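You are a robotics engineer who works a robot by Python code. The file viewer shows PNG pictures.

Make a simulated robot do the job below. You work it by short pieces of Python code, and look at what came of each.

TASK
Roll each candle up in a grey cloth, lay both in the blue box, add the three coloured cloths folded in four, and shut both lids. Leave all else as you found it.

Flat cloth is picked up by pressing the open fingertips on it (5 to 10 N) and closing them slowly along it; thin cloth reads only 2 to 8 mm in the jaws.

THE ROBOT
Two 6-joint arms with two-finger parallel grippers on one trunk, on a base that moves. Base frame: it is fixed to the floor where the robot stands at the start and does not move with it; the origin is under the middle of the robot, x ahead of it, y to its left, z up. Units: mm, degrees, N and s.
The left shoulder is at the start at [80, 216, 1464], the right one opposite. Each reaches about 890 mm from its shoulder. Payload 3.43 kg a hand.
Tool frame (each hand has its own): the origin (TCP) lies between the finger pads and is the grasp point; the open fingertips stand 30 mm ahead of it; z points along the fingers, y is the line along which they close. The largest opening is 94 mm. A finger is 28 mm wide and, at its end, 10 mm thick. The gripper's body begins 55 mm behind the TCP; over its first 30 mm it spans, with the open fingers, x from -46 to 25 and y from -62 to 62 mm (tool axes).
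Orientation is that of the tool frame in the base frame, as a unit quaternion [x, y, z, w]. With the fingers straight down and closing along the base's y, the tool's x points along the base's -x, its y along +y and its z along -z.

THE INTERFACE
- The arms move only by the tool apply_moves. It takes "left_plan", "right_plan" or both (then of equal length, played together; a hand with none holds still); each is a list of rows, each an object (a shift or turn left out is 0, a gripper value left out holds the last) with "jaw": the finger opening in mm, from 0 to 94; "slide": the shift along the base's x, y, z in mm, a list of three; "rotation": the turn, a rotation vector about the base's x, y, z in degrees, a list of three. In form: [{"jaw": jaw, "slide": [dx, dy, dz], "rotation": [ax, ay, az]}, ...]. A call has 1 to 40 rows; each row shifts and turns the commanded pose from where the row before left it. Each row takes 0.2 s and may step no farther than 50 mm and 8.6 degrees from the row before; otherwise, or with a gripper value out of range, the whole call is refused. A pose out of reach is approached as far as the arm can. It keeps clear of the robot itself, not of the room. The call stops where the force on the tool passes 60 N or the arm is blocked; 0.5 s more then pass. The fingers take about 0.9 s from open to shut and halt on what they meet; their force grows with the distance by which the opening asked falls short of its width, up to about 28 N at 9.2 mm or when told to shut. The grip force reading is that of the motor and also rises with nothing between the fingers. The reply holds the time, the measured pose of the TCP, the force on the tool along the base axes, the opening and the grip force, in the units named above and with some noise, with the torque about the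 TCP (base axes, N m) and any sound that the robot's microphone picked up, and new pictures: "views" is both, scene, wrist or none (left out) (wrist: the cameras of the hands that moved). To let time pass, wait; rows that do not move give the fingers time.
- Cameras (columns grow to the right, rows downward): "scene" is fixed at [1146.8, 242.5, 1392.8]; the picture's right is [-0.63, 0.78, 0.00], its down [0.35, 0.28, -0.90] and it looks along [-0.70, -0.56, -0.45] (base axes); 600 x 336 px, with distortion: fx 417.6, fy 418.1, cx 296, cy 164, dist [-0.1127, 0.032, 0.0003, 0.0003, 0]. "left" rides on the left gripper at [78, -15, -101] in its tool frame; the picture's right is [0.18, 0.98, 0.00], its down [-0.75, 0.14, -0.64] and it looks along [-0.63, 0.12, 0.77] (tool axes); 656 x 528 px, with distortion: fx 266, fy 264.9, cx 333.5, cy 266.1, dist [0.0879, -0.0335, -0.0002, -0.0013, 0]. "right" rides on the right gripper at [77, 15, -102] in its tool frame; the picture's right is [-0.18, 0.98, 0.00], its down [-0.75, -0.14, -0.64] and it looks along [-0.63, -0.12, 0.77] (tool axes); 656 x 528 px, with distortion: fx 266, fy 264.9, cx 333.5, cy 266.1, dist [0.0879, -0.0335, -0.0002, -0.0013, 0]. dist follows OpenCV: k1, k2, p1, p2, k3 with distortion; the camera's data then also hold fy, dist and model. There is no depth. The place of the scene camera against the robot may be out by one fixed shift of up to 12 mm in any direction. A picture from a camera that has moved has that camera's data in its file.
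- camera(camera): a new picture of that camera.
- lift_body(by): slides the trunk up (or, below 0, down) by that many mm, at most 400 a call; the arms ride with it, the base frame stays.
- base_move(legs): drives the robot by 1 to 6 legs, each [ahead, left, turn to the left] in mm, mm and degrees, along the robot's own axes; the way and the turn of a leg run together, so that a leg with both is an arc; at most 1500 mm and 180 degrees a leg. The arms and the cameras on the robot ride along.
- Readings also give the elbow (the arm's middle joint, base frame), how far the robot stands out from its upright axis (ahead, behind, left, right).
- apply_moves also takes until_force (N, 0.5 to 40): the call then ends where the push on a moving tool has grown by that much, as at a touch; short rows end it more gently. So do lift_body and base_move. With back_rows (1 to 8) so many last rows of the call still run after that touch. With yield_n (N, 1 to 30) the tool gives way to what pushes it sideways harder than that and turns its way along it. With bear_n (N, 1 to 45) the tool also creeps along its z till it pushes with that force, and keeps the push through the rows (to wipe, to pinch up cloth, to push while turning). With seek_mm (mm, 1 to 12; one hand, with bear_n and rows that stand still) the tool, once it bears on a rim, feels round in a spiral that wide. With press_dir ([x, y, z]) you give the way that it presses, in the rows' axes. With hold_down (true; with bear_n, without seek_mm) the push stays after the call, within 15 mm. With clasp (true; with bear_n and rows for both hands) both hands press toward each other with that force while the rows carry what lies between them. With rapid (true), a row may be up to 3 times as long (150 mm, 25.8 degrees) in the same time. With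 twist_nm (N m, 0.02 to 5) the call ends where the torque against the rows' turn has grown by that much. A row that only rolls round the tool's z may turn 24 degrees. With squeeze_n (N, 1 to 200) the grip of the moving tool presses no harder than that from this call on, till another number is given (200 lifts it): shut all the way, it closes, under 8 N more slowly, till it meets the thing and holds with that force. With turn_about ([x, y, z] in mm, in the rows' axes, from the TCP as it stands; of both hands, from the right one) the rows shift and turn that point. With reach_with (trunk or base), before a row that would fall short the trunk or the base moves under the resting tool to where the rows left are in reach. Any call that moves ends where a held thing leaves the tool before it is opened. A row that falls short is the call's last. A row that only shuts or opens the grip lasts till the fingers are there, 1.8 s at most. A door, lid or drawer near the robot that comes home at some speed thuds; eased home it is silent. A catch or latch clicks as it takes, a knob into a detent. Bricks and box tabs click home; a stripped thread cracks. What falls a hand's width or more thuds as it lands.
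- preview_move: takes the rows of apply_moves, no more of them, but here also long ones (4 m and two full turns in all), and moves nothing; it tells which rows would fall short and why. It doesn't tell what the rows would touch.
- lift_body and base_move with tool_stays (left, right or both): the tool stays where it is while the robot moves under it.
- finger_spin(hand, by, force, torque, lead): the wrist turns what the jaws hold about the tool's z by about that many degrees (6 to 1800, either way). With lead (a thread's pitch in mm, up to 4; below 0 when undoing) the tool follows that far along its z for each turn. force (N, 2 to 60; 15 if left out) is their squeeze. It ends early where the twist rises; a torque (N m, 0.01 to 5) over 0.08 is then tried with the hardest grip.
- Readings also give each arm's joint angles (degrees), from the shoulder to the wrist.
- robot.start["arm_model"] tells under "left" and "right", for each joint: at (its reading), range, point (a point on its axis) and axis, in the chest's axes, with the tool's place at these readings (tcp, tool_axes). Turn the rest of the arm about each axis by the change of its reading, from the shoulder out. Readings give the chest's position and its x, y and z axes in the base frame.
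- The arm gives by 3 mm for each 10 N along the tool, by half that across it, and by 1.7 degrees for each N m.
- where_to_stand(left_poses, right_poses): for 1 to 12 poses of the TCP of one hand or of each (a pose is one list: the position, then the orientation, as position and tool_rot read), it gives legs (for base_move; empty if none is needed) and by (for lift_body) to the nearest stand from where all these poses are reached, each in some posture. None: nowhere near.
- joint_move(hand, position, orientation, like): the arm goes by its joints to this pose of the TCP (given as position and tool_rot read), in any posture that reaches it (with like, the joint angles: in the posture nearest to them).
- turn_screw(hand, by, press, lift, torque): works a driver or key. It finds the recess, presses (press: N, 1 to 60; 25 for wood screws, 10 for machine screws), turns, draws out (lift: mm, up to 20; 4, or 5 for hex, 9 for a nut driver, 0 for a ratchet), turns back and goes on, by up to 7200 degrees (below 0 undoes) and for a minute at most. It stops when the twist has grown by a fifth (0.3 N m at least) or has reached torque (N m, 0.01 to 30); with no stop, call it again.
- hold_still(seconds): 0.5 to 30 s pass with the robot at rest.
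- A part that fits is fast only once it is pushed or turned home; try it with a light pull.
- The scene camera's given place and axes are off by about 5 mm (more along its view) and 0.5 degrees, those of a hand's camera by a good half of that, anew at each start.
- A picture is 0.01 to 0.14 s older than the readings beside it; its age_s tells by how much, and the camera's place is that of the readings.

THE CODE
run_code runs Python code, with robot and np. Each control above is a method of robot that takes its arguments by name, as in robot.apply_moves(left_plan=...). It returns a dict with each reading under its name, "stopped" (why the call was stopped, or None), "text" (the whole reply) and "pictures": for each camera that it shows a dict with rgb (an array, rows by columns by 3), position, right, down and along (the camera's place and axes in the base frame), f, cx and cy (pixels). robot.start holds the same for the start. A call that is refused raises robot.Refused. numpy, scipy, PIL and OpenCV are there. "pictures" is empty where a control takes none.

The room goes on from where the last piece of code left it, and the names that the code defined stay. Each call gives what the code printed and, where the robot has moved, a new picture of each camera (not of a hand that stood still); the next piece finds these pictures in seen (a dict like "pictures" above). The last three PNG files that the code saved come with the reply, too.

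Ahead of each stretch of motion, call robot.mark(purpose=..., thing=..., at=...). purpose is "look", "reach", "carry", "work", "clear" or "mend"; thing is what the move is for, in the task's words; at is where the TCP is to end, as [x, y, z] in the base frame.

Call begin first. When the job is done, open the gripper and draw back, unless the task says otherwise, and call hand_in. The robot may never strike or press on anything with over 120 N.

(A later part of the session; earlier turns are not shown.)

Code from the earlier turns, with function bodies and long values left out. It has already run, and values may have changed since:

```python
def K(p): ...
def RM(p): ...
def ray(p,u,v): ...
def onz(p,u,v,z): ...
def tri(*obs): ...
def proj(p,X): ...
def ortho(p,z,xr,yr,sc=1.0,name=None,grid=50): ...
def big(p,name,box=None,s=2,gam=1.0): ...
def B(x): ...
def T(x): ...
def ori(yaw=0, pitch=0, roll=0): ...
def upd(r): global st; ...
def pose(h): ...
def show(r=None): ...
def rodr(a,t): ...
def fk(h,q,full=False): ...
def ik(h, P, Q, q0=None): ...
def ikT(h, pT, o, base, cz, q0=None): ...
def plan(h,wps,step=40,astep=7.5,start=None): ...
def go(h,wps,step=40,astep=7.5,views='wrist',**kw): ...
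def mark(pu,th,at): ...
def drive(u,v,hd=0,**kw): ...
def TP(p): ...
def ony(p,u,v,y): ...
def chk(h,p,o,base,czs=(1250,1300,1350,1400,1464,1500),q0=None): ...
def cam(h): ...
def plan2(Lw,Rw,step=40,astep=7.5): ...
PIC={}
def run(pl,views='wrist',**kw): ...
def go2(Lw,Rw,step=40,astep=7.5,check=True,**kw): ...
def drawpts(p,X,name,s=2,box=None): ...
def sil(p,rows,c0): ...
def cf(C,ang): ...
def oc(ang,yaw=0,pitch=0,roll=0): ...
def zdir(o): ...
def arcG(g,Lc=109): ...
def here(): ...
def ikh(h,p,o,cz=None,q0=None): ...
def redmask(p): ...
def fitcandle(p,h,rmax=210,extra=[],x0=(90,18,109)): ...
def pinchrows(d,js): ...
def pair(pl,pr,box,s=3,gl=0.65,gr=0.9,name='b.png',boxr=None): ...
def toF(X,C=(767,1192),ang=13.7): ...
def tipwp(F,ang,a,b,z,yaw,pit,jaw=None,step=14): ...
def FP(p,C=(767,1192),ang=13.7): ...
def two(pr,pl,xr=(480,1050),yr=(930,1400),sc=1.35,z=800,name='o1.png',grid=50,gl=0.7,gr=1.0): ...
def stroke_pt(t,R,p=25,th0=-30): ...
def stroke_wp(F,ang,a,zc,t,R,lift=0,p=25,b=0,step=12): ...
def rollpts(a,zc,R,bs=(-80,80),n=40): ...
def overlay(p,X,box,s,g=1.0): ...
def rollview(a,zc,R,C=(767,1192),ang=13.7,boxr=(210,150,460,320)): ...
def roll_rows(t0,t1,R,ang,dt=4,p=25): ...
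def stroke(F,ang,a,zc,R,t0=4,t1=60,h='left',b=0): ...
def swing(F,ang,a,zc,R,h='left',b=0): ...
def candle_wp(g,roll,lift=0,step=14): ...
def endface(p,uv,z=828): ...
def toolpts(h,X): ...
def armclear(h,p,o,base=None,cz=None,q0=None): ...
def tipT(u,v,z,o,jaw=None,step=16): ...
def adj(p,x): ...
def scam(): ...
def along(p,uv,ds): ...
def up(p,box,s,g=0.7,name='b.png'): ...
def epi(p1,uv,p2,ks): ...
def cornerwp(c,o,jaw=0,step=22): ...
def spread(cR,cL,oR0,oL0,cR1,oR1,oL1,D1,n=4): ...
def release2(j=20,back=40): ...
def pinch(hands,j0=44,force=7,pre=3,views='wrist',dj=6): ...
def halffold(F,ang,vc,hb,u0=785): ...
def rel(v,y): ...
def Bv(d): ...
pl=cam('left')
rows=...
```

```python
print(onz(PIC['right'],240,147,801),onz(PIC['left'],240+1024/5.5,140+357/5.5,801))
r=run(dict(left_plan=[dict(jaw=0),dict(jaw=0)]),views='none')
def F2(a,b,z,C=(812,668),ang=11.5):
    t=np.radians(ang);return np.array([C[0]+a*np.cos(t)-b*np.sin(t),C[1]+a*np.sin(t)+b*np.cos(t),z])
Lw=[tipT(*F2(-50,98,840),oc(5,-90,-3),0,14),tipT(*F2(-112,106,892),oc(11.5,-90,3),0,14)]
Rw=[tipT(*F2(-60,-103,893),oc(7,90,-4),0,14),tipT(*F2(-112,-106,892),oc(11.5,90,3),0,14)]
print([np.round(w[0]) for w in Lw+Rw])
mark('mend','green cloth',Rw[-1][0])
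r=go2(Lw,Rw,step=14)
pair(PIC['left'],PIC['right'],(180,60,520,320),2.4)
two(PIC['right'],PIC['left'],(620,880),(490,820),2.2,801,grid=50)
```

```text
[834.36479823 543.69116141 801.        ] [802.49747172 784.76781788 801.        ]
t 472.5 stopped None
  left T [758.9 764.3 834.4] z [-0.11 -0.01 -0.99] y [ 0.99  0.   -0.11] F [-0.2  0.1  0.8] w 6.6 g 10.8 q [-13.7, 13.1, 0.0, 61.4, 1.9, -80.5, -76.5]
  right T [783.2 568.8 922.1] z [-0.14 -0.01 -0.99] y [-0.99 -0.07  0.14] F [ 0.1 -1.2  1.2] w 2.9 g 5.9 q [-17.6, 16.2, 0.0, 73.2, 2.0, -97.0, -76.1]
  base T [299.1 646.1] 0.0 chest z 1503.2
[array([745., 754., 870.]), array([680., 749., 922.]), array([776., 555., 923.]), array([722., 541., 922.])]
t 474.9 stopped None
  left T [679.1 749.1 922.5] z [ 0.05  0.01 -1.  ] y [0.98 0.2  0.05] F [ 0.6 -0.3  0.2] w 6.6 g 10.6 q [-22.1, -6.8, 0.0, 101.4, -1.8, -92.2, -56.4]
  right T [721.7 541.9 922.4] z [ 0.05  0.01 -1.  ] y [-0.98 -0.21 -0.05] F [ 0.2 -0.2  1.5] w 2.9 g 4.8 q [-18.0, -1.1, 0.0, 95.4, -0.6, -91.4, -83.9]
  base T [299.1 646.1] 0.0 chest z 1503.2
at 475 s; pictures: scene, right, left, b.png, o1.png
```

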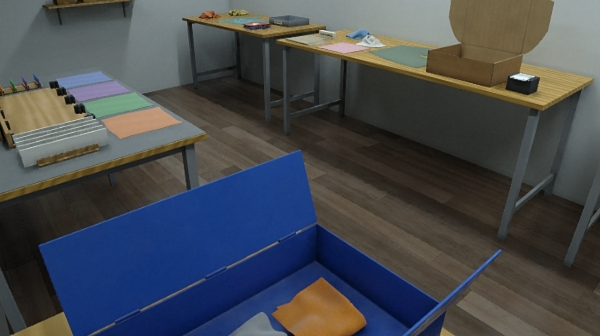

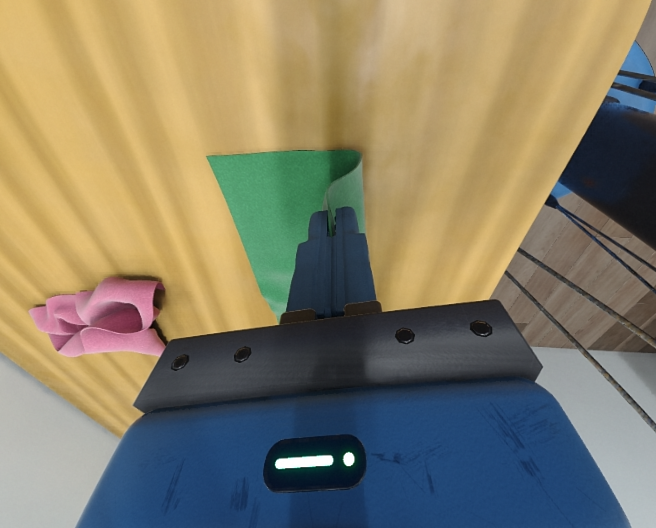

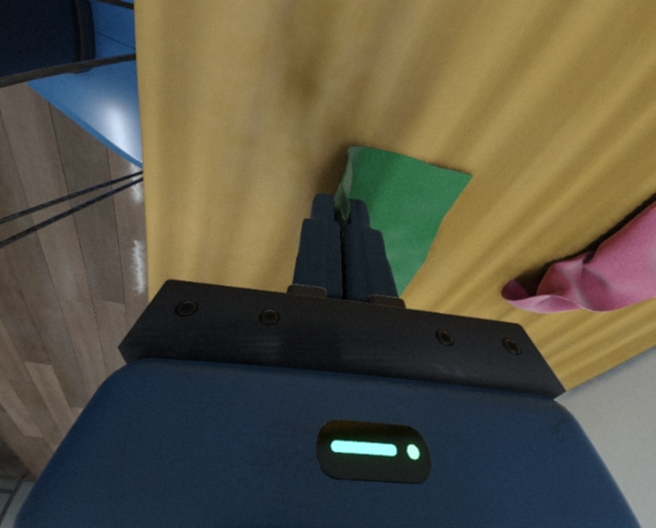

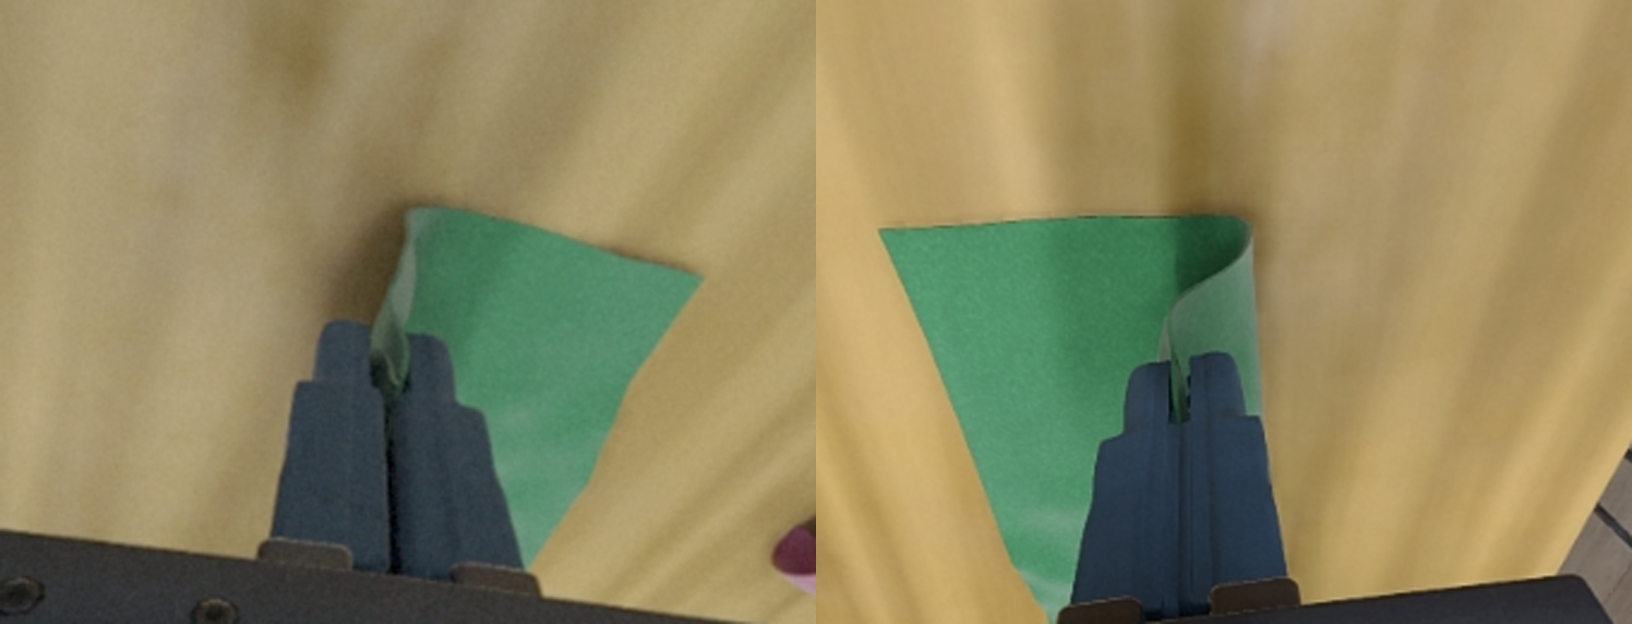

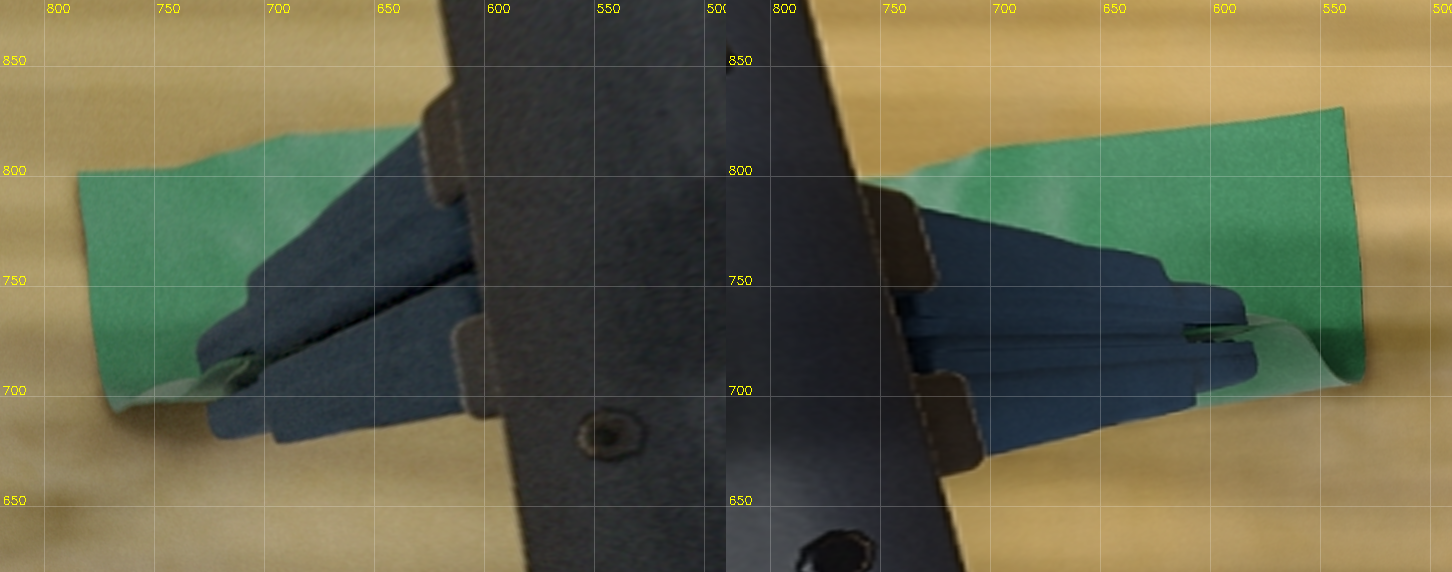

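```python
Cg=(816.5,662.5);ag=6.8
path=[(-122,874,3),(-88,870,-4),(-56,852,-11),(-32,834,-17)]
Lw=[tipT(*F2(a,107,z,Cg,ag),oc(ag,-90,p),0,15) for a,z,p in path];Rw=[tipT(*F2(a,-107,z,Cg,ag),oc(ag,90,p),0,15) for a,z,p in path]
mark('mend','green cloth folded in half',Rw[-1][0])
r=go2(Lw,Rw,step=15)
if r:
    pair(PIC['left'],PIC['right'],(180,90,520,320),2.4)
    two(PIC['right'],PIC['left'],(620,880),(490,820),2.2,803,grid=50)
```

```text
t 477.7 stopped None
  left T [781.8 766.1 862.4] z [-0.29 -0.03 -0.96] y [ 0.95  0.11 -0.29] F [-0.3 -0.4  1.1] w 6.6 g 10.7 q [-11.2, 23.3, 0.0, 50.0, 5.1, -89.5, -72.9]
  right T [806.6 553.3 862.4] z [-0.29 -0.03 -0.96] y [-0.95 -0.11  0.29] F [ 0.8 -0.   1.8] w 2.9 g 5.2 q [-14.6, 32.2, 0.0, 35.0, 2.3, -83.7, -82.8]
  base T [299.2 646.1] 0.0 chest z 1503.2
at 478 s; pictures: scene, right, left, b.png, o1.png
```

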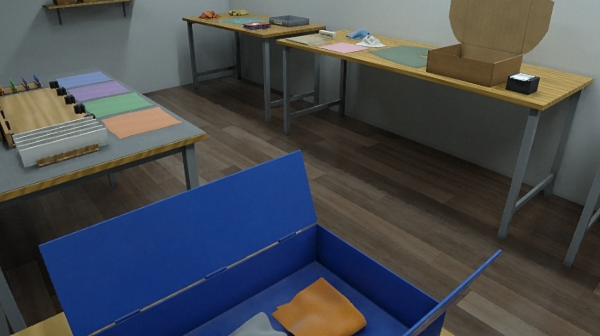

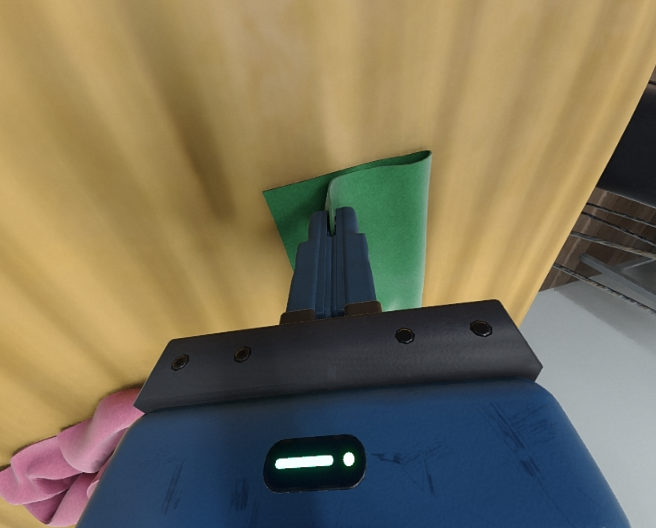

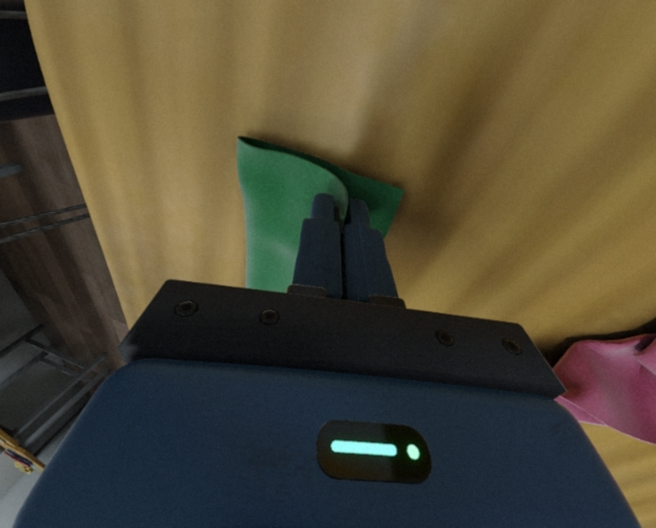

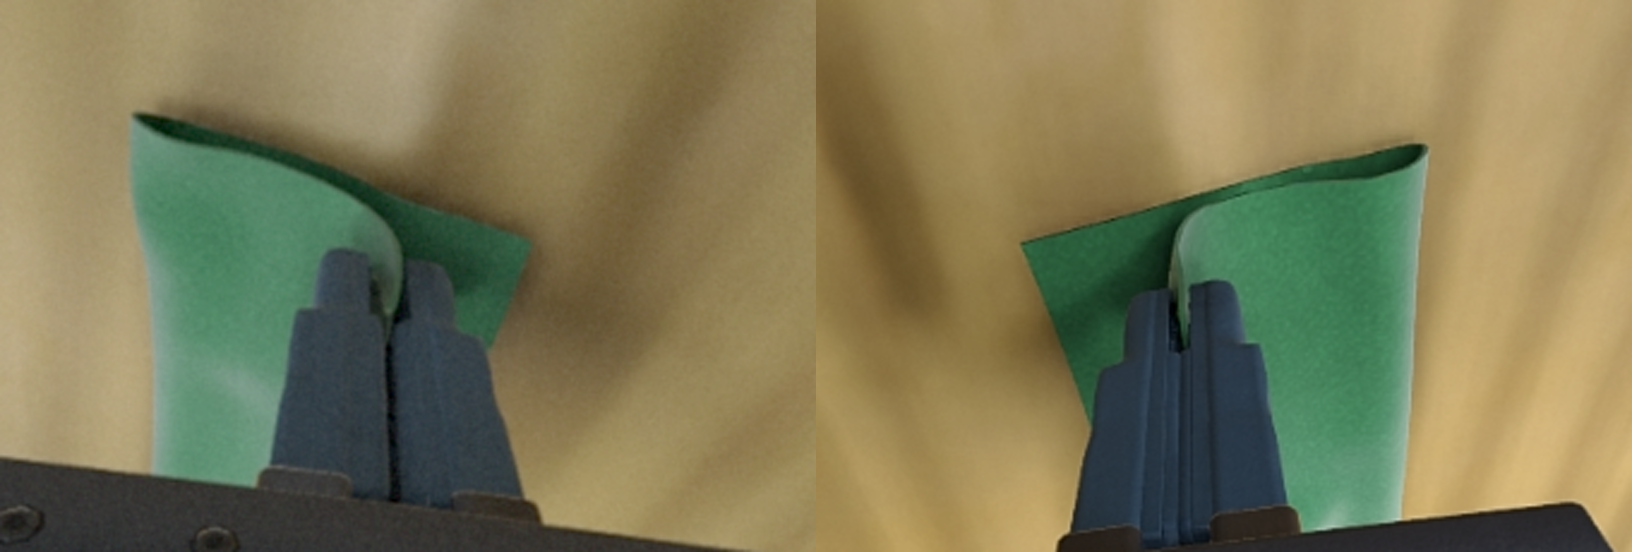

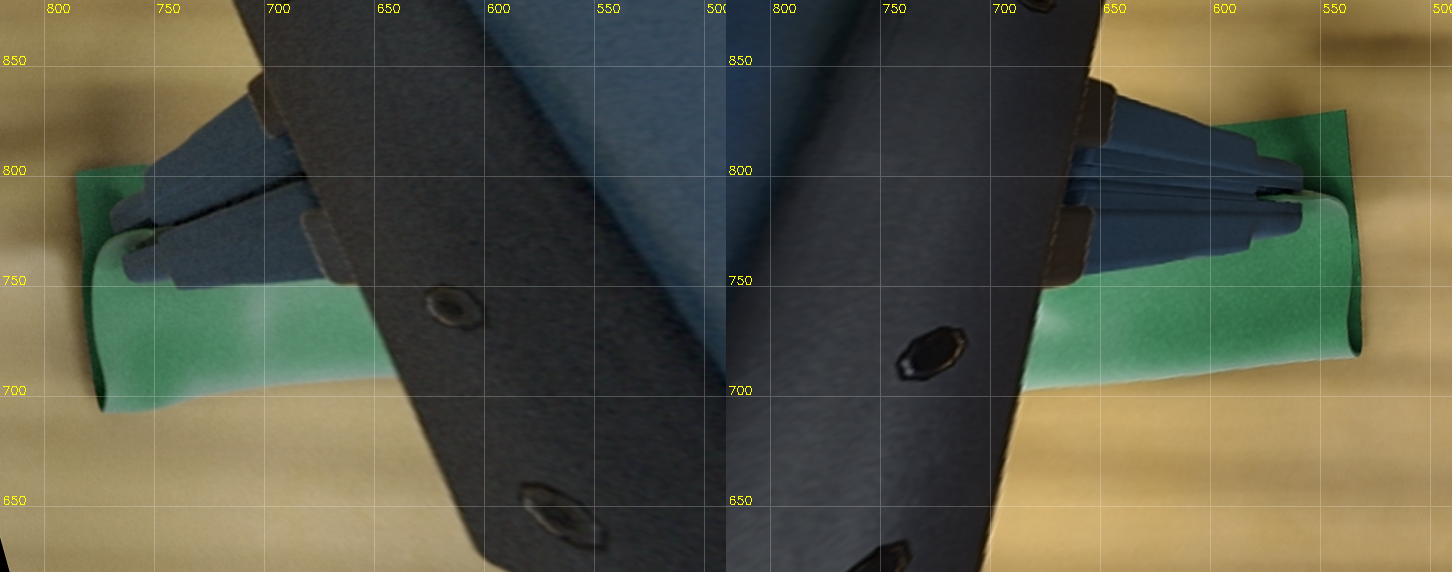

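```python
path=[(-70,866,-8),(-116,884,0),(-100,880,-4),(-75,857,-11),(-50,832,-18),(-30,812,-22)]
Lw=[tipT(*F2(a,109,z,Cg,ag),oc(ag,-90,p),0,18) for a,z,p in path];Rw=[tipT(*F2(a,-107,z,Cg,ag),oc(ag,90,p),0,18) for a,z,p in path]
pl_=plan2(Lw,Rw,18,7.5);print(robot.preview_move(**pl_)['text'][:600])
print(armclear('right',Rw[-1][0],Rw[-1][1],(299,646),1503))
```

```text
right hand would fall short: row 17 (row 17: the arm is stretched; short by 16.0 mm and 2.0 degrees; the last pose is in reach with the trunk moved by -150.0 mm; with reach_with the robot looks for a place from which the rows are in reach)
{'err': 19.3, 'clear': 221, 'elbow': [639.0, 499.0, 1258.0], 'q': [-15.0, 42.0, 12.0, 3.0, -74.0, -83.0]}
at 478 s; pictures: scene
```

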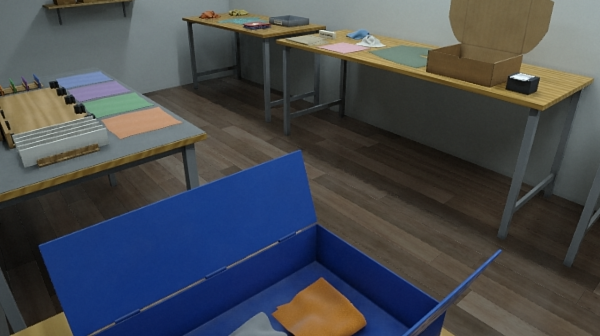

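```python
r=upd(robot.lift_body(by=-80,tool_stays='both'));show(r)
path=[(-70,866,-8),(-116,884,0),(-100,880,-5),(-75,857,-14),(-50,833,-23),(-28,814,-32)]
Lw=[tipT(*F2(a,109,z,Cg,ag),oc(ag,-90,p),0,18) for a,z,p in path];Rw=[tipT(*F2(a,-107,z,Cg,ag),oc(ag,90,p),0,18) for a,z,p in path]
mark('mend','green cloth folded in half',Rw[-1][0])
r=go2(Lw,Rw,step=18)
if r:
    pair(PIC['left'],PIC['right'],(180,90,520,320),2.4)
    two(PIC['right'],PIC['left'],(620,880),(490,820),2.2,803,grid=50)
```

```text
t 479.8 stopped None
  left T [780.6 765.7 862.3] z [-0.29 -0.03 -0.96] y [ 0.95  0.11 -0.29] F [ 1.2 -1.   0.4] w 6.6 g 10.9 q [-11.2, 18.9, 0.0, 71.7, 5.3, -106.6, -71.2]
  right T [806.6 553.3 862.4] z [-0.29 -0.03 -0.96] y [-0.95 -0.11  0.29] F [1.8 0.1 0.4] w 2.9 g 5.1 q [-14.7, 25.1, 0.0, 62.2, 2.4, -103.8, -81.9]
  base T [299.1 646.1] 0.0 chest z 1423.3
PREVIEW: right hand would fall short: row 17 (row 17: the arm is stretched; short by 7.0 mm and 2.0 degrees; the last pose is in reach with the trunk moved by -50.0 mm; with reach_with the robot looks for a place from which the rows are in reach)
at 480 s; pictures: scene
```

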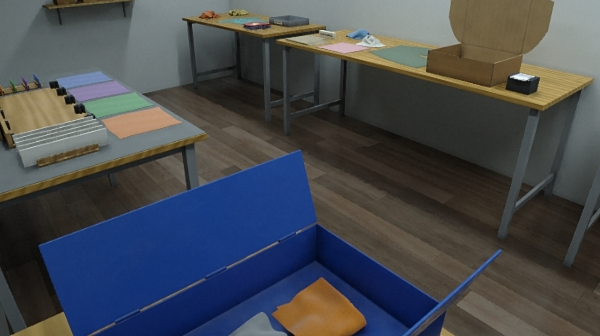

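```python
path=[(-70,866,-8),(-116,884,0),(-100,880,-4),(-75,857,-11),(-50,832,-18),(-29,813,-24)]
Lw=[tipT(*F2(a,109,z,Cg,ag),oc(ag,-90,p),0,18) for a,z,p in path];Rw=[tipT(*F2(a,-107,z,Cg,ag),oc(ag,90,p),0,18) for a,z,p in path]
r=go2(Lw,Rw,step=18)
if r:
    pair(PIC['left'],PIC['right'],(180,90,520,320),2.4)
    two(PIC['right'],PIC['left'],(620,880),(490,820),2.2,803,grid=50)
```

```text
t 483.6 stopped None
  left T [788.1 768.9 840.5] z [-0.4  -0.05 -0.91] y [ 0.91  0.1  -0.41] F [-0.8 -2.2  0.5] w 6.6 g 10.2 q [-9.8, 25.6, 0.0, 55.9, 7.1, -104.4, -73.2]
  right T [813.6 554.4 840. ] z [-0.41 -0.05 -0.91] y [-0.9  -0.11  0.41] F [ 1.7 -0.9  1.2] w 2.9 g 5.6 q [-14.3, 35.0, 0.0, 39.5, 3.0, -98.7, -82.6]
  base T [299.3 646.1] 0.0 chest z 1423.3
at 484 s; pictures: scene, right, left, b.png, o1.png
```

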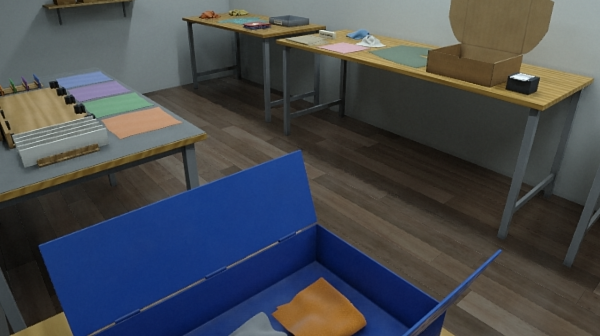

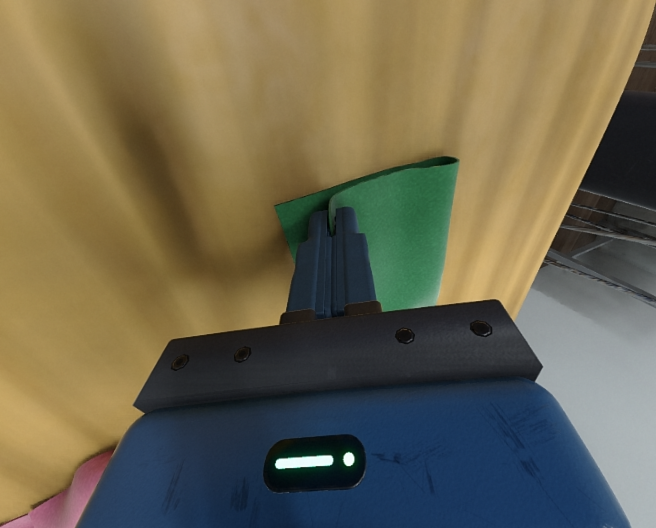

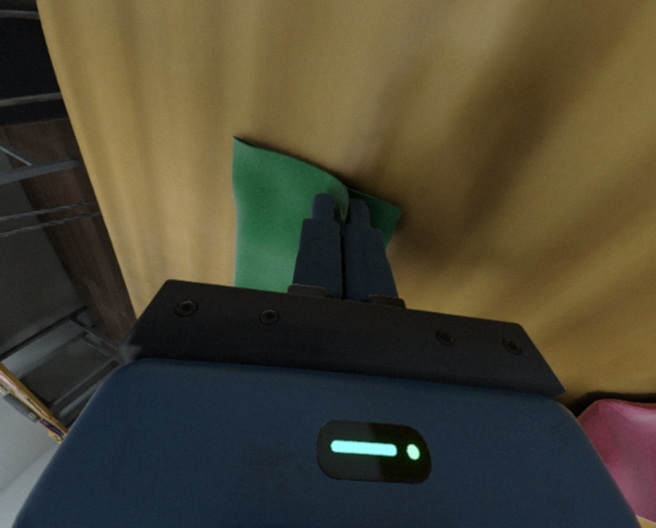

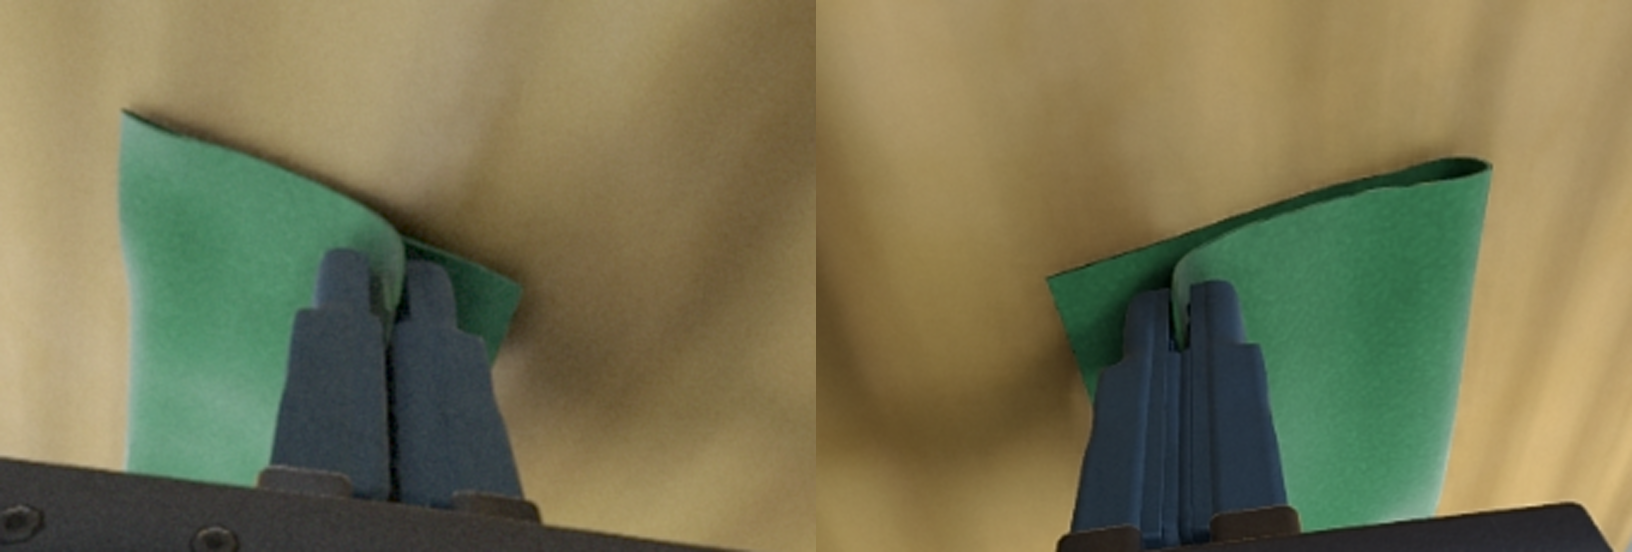

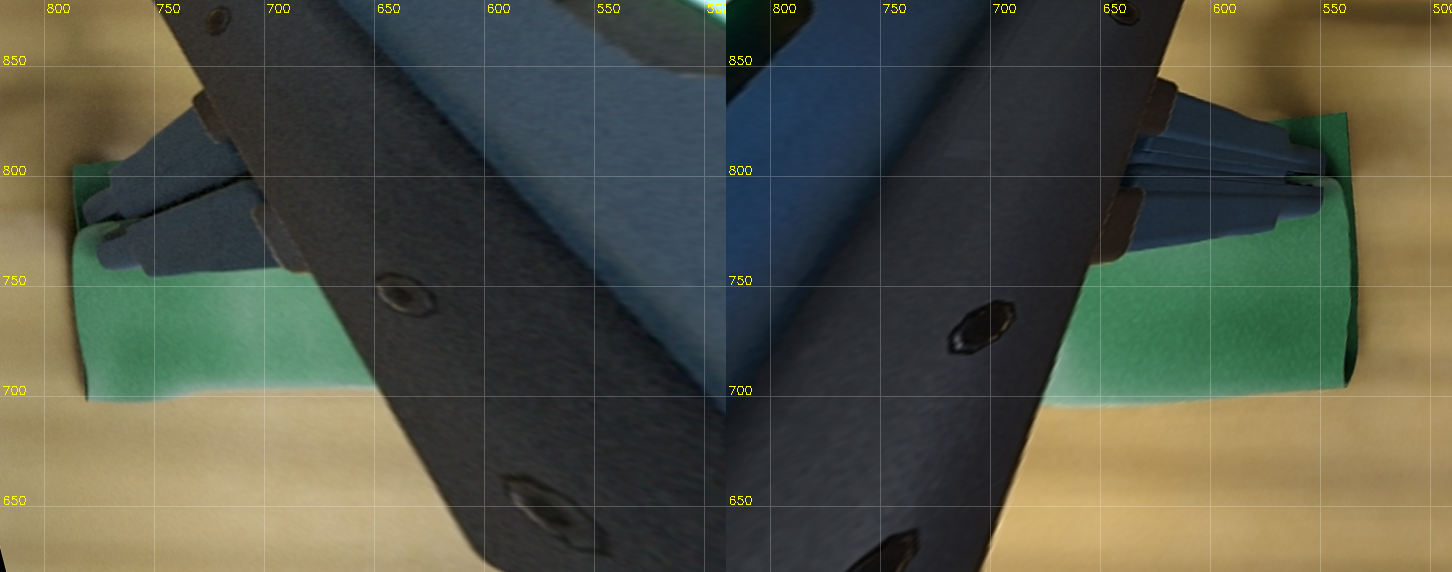

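```python
def rel2(b,y): 
    return [tipT(*F2(a,b,z,Cg,ag),oc(ag,y,p),22,10) for a,z,p in [(-29,814,-24),(-29,815,-24),(-28,815.5,-24),(-8,816,-15),(10,820,-8),(16,850,-4)]]
Lw=rel2(109,-90)+[([750,850,925],ori(-90,0,-15),94)]
Rw=rel2(-107,90)+[([770,640,925],oc(ag,10),70)]
mark('clear','green cloth',[770,640,925])
r=go2(Lw,Rw,step=30)
if r: two(PIC['right'],PIC['left'],(640,880),(490,820),2.2,805,grid=50)
```

```text
t 488.8 stopped None
  left T [748.8 849.7 925.8] z [ 0.   -0.25 -0.97] y [ 1. -0.  0.] F [0.3 0.5 0.5] w 93.8 g 0.1 q [5.8, 3.3, 0.0, 104.3, 15.3, -108.2, -91.1]
  right T [767.7 639.8 925.5] z [ 0.01 -0.   -1.  ] y [-0.29  0.96 -0.01] F [ 1.3 -2.   1.3] w 69.9 g 0.0 q [-28.2, 14.2, 0.0, 91.3, -0.5, -105.5, 11.4]
  base T [299.1 646.1] 0.0 chest z 1423.3
at 489 s; pictures: scene, right, left, o1.png
```

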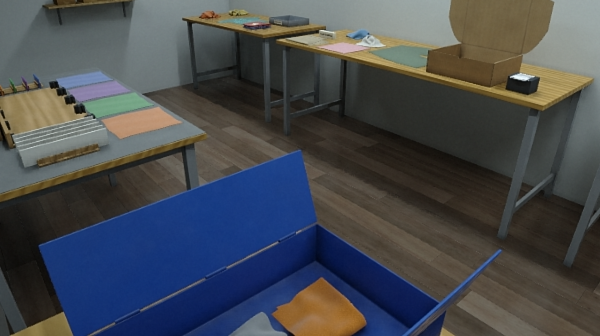

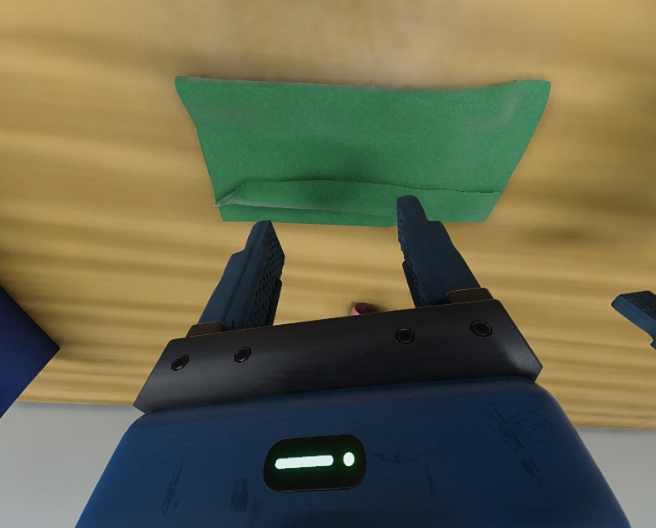

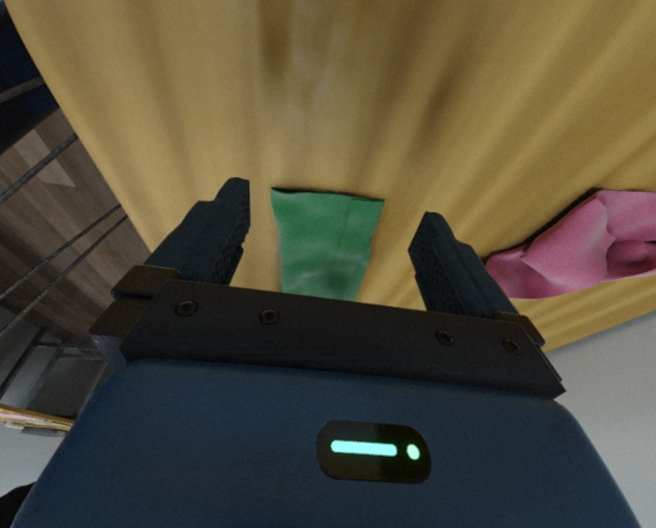

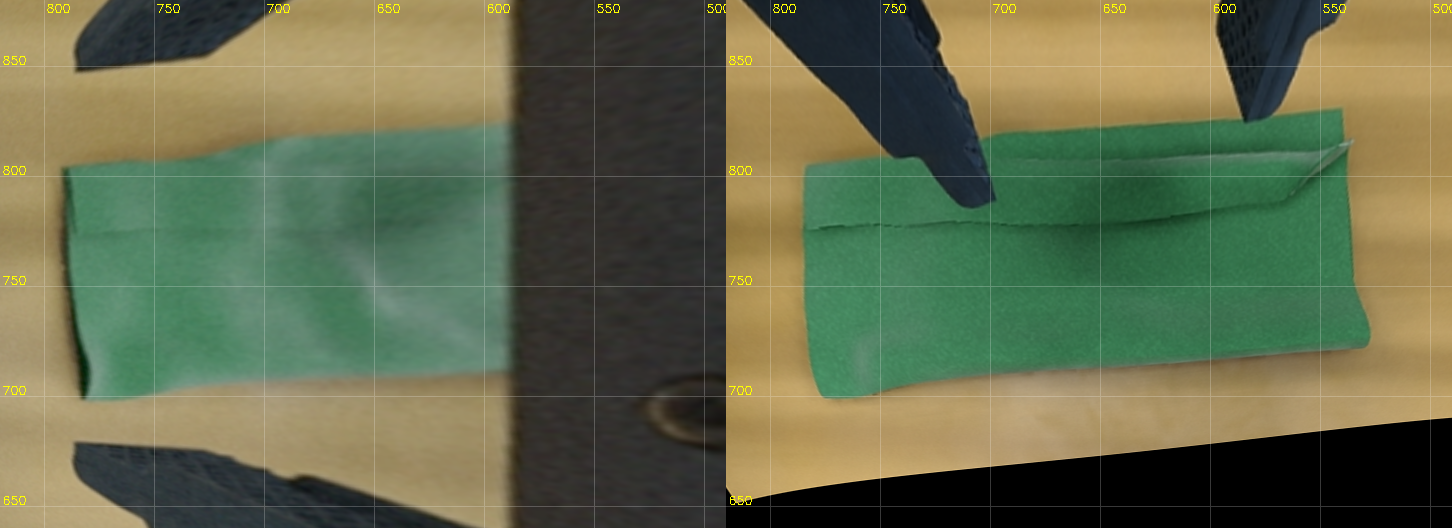

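```python
mark('reach','green cloth',[762,662.5,833])
r=go2(None,[([763,661,870],oc(5),66),([762,662.5,836],oc(5),66,16)],step=25,views='none')
mark('work','green cloth folded in four',[762,662.5,833])
r=pinch(['right'],j0=66,force=9,dj=7)
up(PIC['right'],(130,0,530,330),2.6,0.9)
pl=cam('left');up(pl,(220,150,440,320),4,0.6,'c.png')
```

```text
t 490.4 stopped None
  left T [749.3 849.9 925.4] z [ 0.   -0.25 -0.97] y [ 1. -0.  0.] F [0.1 0.6 0.5] w 93.8 g 0.0 q [5.8, 3.3, 0.0, 104.2, 15.3, -108.2, -91.1]
  right T [762.5 662.6 836.1] z [-0. -0. -1.] y [-0.09  1.   -0.  ] F [ 0.6  1.4 -0.8] w 65.8 g 0.0 q [-30.9, 15.2, 0.0, 73.8, 0.1, -89.2, 25.6]
  base T [299.1 646.1] 0.0 chest z 1423.4
t 495.3 stopped None
  left T [748.7 849.7 925.9] z [ 0.01 -0.25 -0.97] y [ 1.   -0.    0.01] F [-0.7 -0.6  0.5] w 93.8 g 0.0 q [5.8, 3.3, 0.0, 104.2, 15.3, -108.2, -91.1]
  right T [762.9 662.4 832.7] z [ 0.01  0.   -1.  ] y [-0.09  1.    0.  ] F [ 1.6 -2.7  8.9] w 12.0 g 26.8 q [-30.9, 15.2, 0.0, 73.2, -0.1, -88.1, 26.0]
  base T [299.2 646.1] 0.0 chest z 1423.4
at 495 s; pictures: scene, right, b.png, c.png
```

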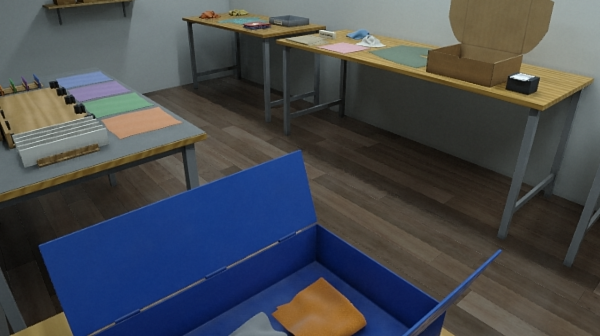

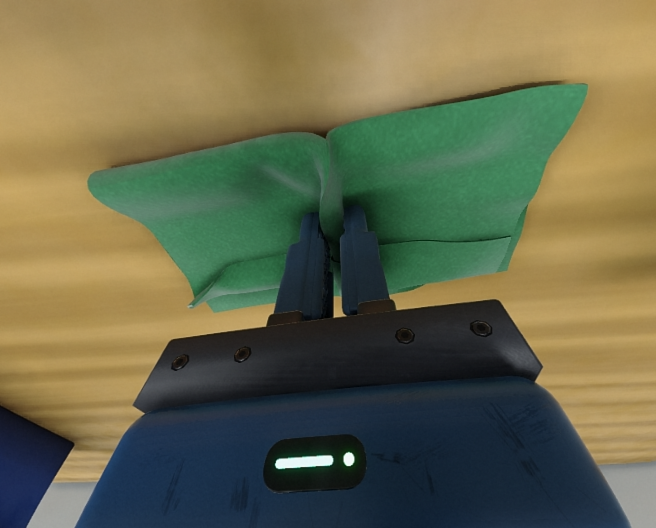

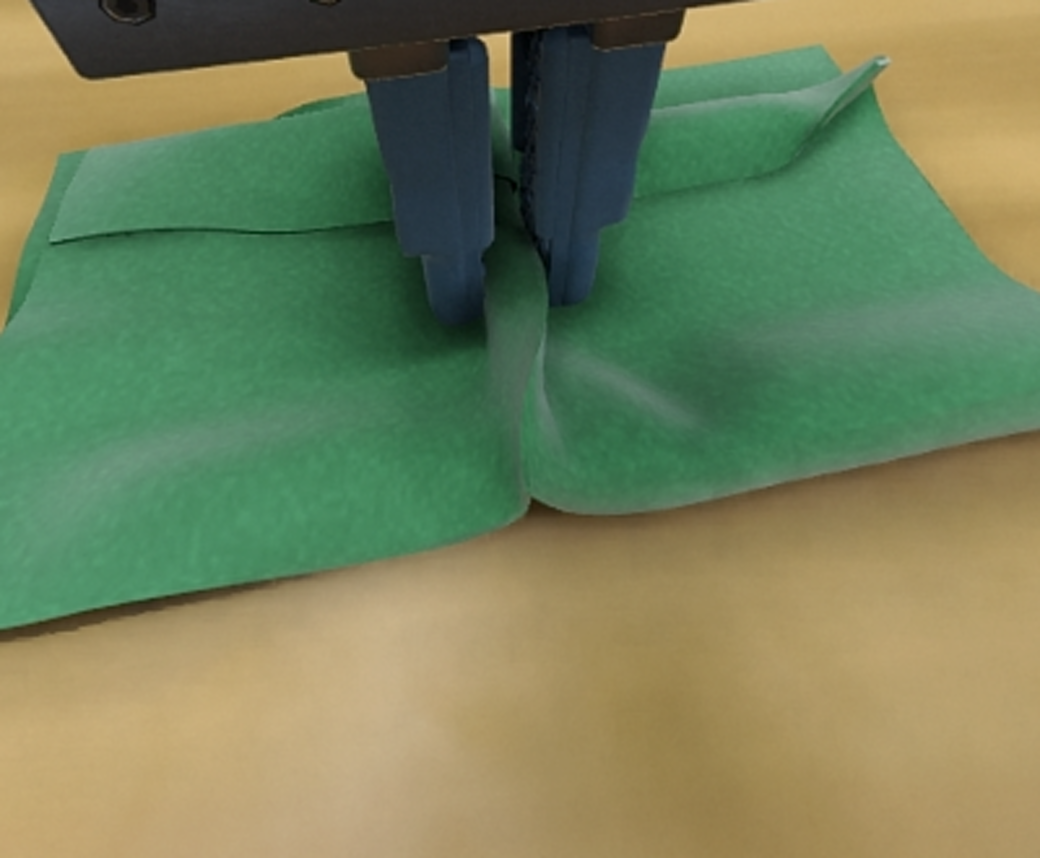

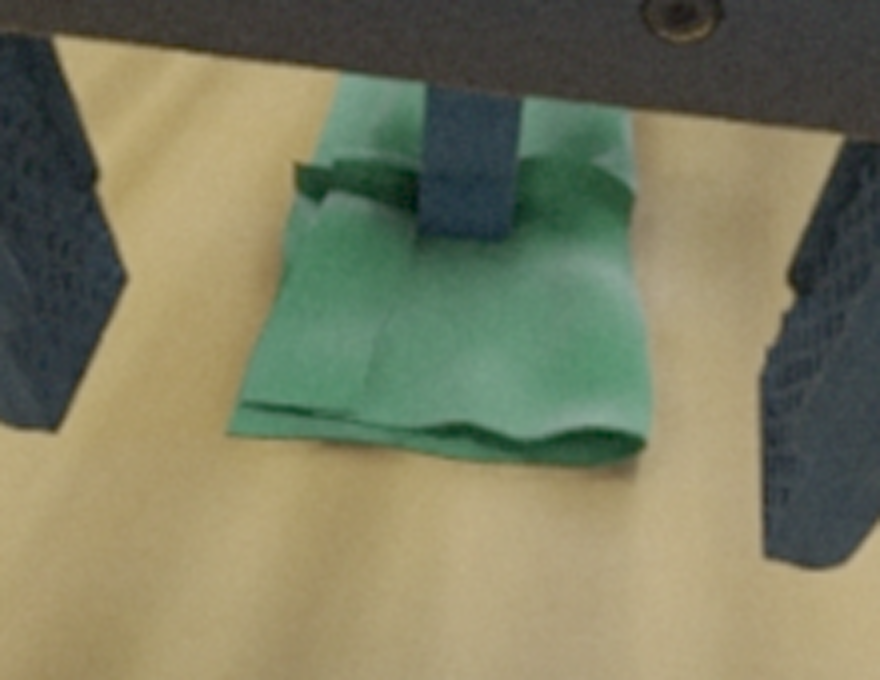

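```python
mark('carry','green cloth',[740,655,985])
r=upd(robot.lift_body(by=80));show(r)
r=go2(None,[([735,655,985],ori(0,2),0,25)],step=25)
pl=cam('left');up(pl,(180,130,480,330),3.5,0.6,'c.png')
```

```text
t 496.8 stopped None
  left T [ 748.8  850.4 1005. ] z [ 0.   -0.25 -0.97] y [1. 0. 0.] F [ 0.8 -1.2  0.8] w 93.8 g 0.1 q [5.8, 3.3, 0.0, 104.2, 15.3, -108.2, -91.1]
  right T [761.5 662.2 908.6] z [-0.  0. -1.] y [-0.09  1.    0.  ] F [ 0.6 -0.1  1.3] w 8.2 g 19.9 q [-30.8, 15.2, 0.0, 72.6, 0.1, -87.7, 25.9]
  base T [299.1 646.1] 0.0 chest z 1503.2
t 498.5 stopped None
  left T [ 749.4  849.9 1005.3] z [ 0.   -0.25 -0.97] y [ 1. -0.  0.] F [ 0.5 -1.6  1. ] w 93.8 g 0.0 q [5.7, 3.3, 0.0, 104.2, 15.3, -108.2, -91.0]
  right T [735.  655.3 985.4] z [ 0.03 -0.   -1.  ] y [-0.  1. -0.] F [-0.5  0.2 -0.7] w 8.2 g 19.7 q [-32.5, 9.6, 0.0, 93.9, -1.1, -101.9, 32.1]
  base T [299.1 646.1] 0.0 chest z 1503.2
at 500 s; pictures: scene, right, left, c.png
```

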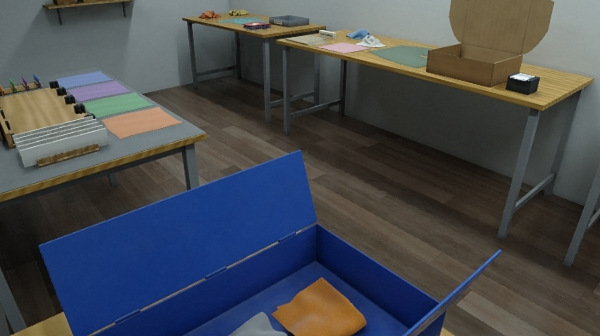

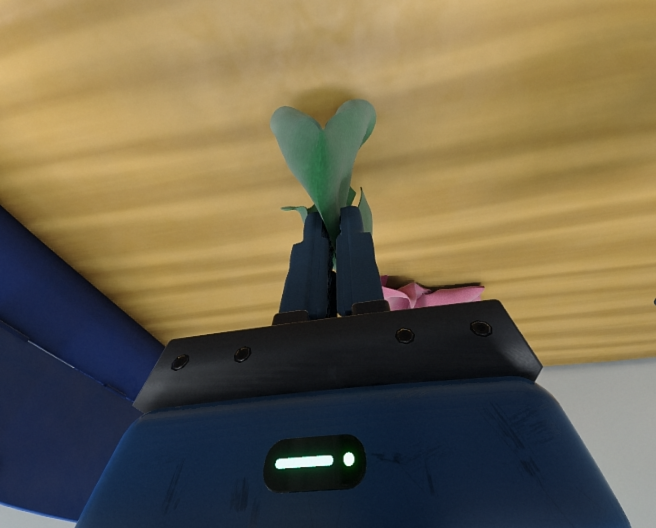

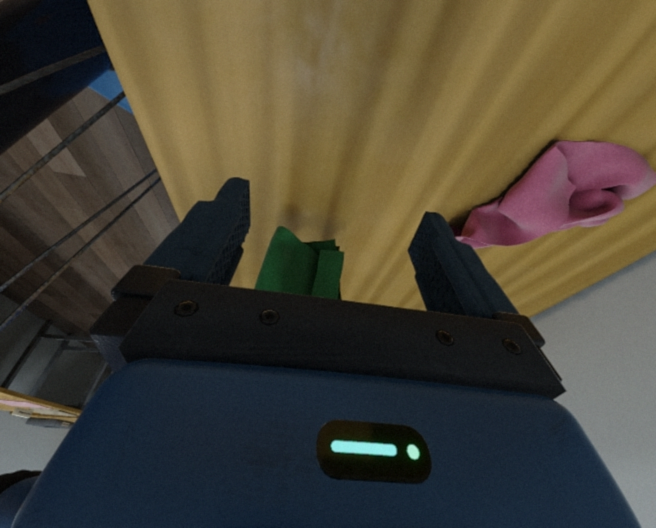

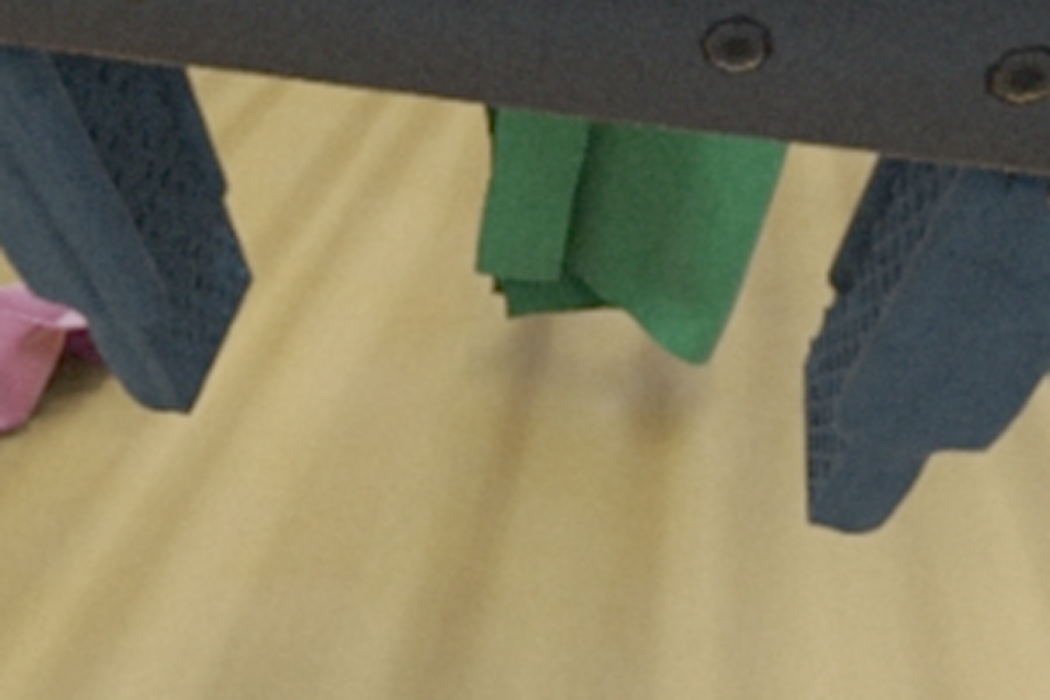

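```python
mark('carry','green cloth',[720,70,1050])
r=go2(None,[([599,583,1060],ori(0,8),0,35)],views='none')
r=drive(200,385)
r=go2(None,[([510,200,1060],ori(0,8),0,35),([620,110,1062],ori(0,7),0,35),([720,70,1050],ori(0,3),0,30)],views='both')
if r:
    sc_=scam(); big(sc_,'b.png',(200,240,420,336),6,0.8)
    ortho(PIC['right'],815,(590,860),(-50,290),2.5,'c.png',50)
```

```text
t 502.3 stopped None
  left T [ 749.5  850.4 1005.3] z [-0.   -0.26 -0.97] y [ 1. -0. -0.] F [ 0.1 -1.1  0.8] w 93.8 g 0.0 q [6.0, 3.5, 0.0, 104.0, 15.6, -108.4, -91.1]
  right T [ 598.2  583.2 1060. ] z [ 0.14 -0.   -0.99] y [-0.  1. -0.] F [ 0.2 -0.5  0.3] w 8.2 g 19.3 q [-38.2, -14.2, 0.0, 133.0, -5.4, -112.5, 35.8]
  base T [299.1 646.1] 0.0 chest z 1503.2
t 505.3 stopped None
  left T [ 649.7  599.1 1004.8] z [ 0.   -0.26 -0.97] y [ 1.    0.01 -0.  ] F [-0.7 -1.4  0.7] w 93.8 g 0.1 q [6.0, 3.5, 0.0, 104.0, 15.6, -108.4, -91.1]
  right T [ 500.3  330.9 1060. ] z [ 0.14 -0.   -0.99] y [-0.01  1.   -0.  ] F [-0.3 -1.6  1.1] w 8.2 g 19.3 q [-38.2, -14.2, 0.0, 133.0, -5.4, -112.5, 35.7]
  base T [196.3 393.1] 0.3 chest z 1503.2
t 510.2 stopped None
  left T [ 649.3  596.5 1005.3] z [ 0.   -0.26 -0.97] y [ 1.    0.01 -0.  ] F [ 1.2 -0.6  1.4] w 93.8 g 0.0 q [6.0, 3.5, 0.0, 104.0, 15.6, -108.4, -91.1]
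  right T [ 720.    68.3 1049.4] z [ 0.05  0.   -1.  ] y [0. 1. 0.] F [-0.4 -0.6  0.3] w 8.2 g 19.4 q [14.7, 15.9, 0.0, 97.1, 0.9, -110.1, -13.8]
  base T [196.4 390.9] 0.3 chest z 1503.2
at 512 s; pictures: scene, right, left, b.png, c.png
```

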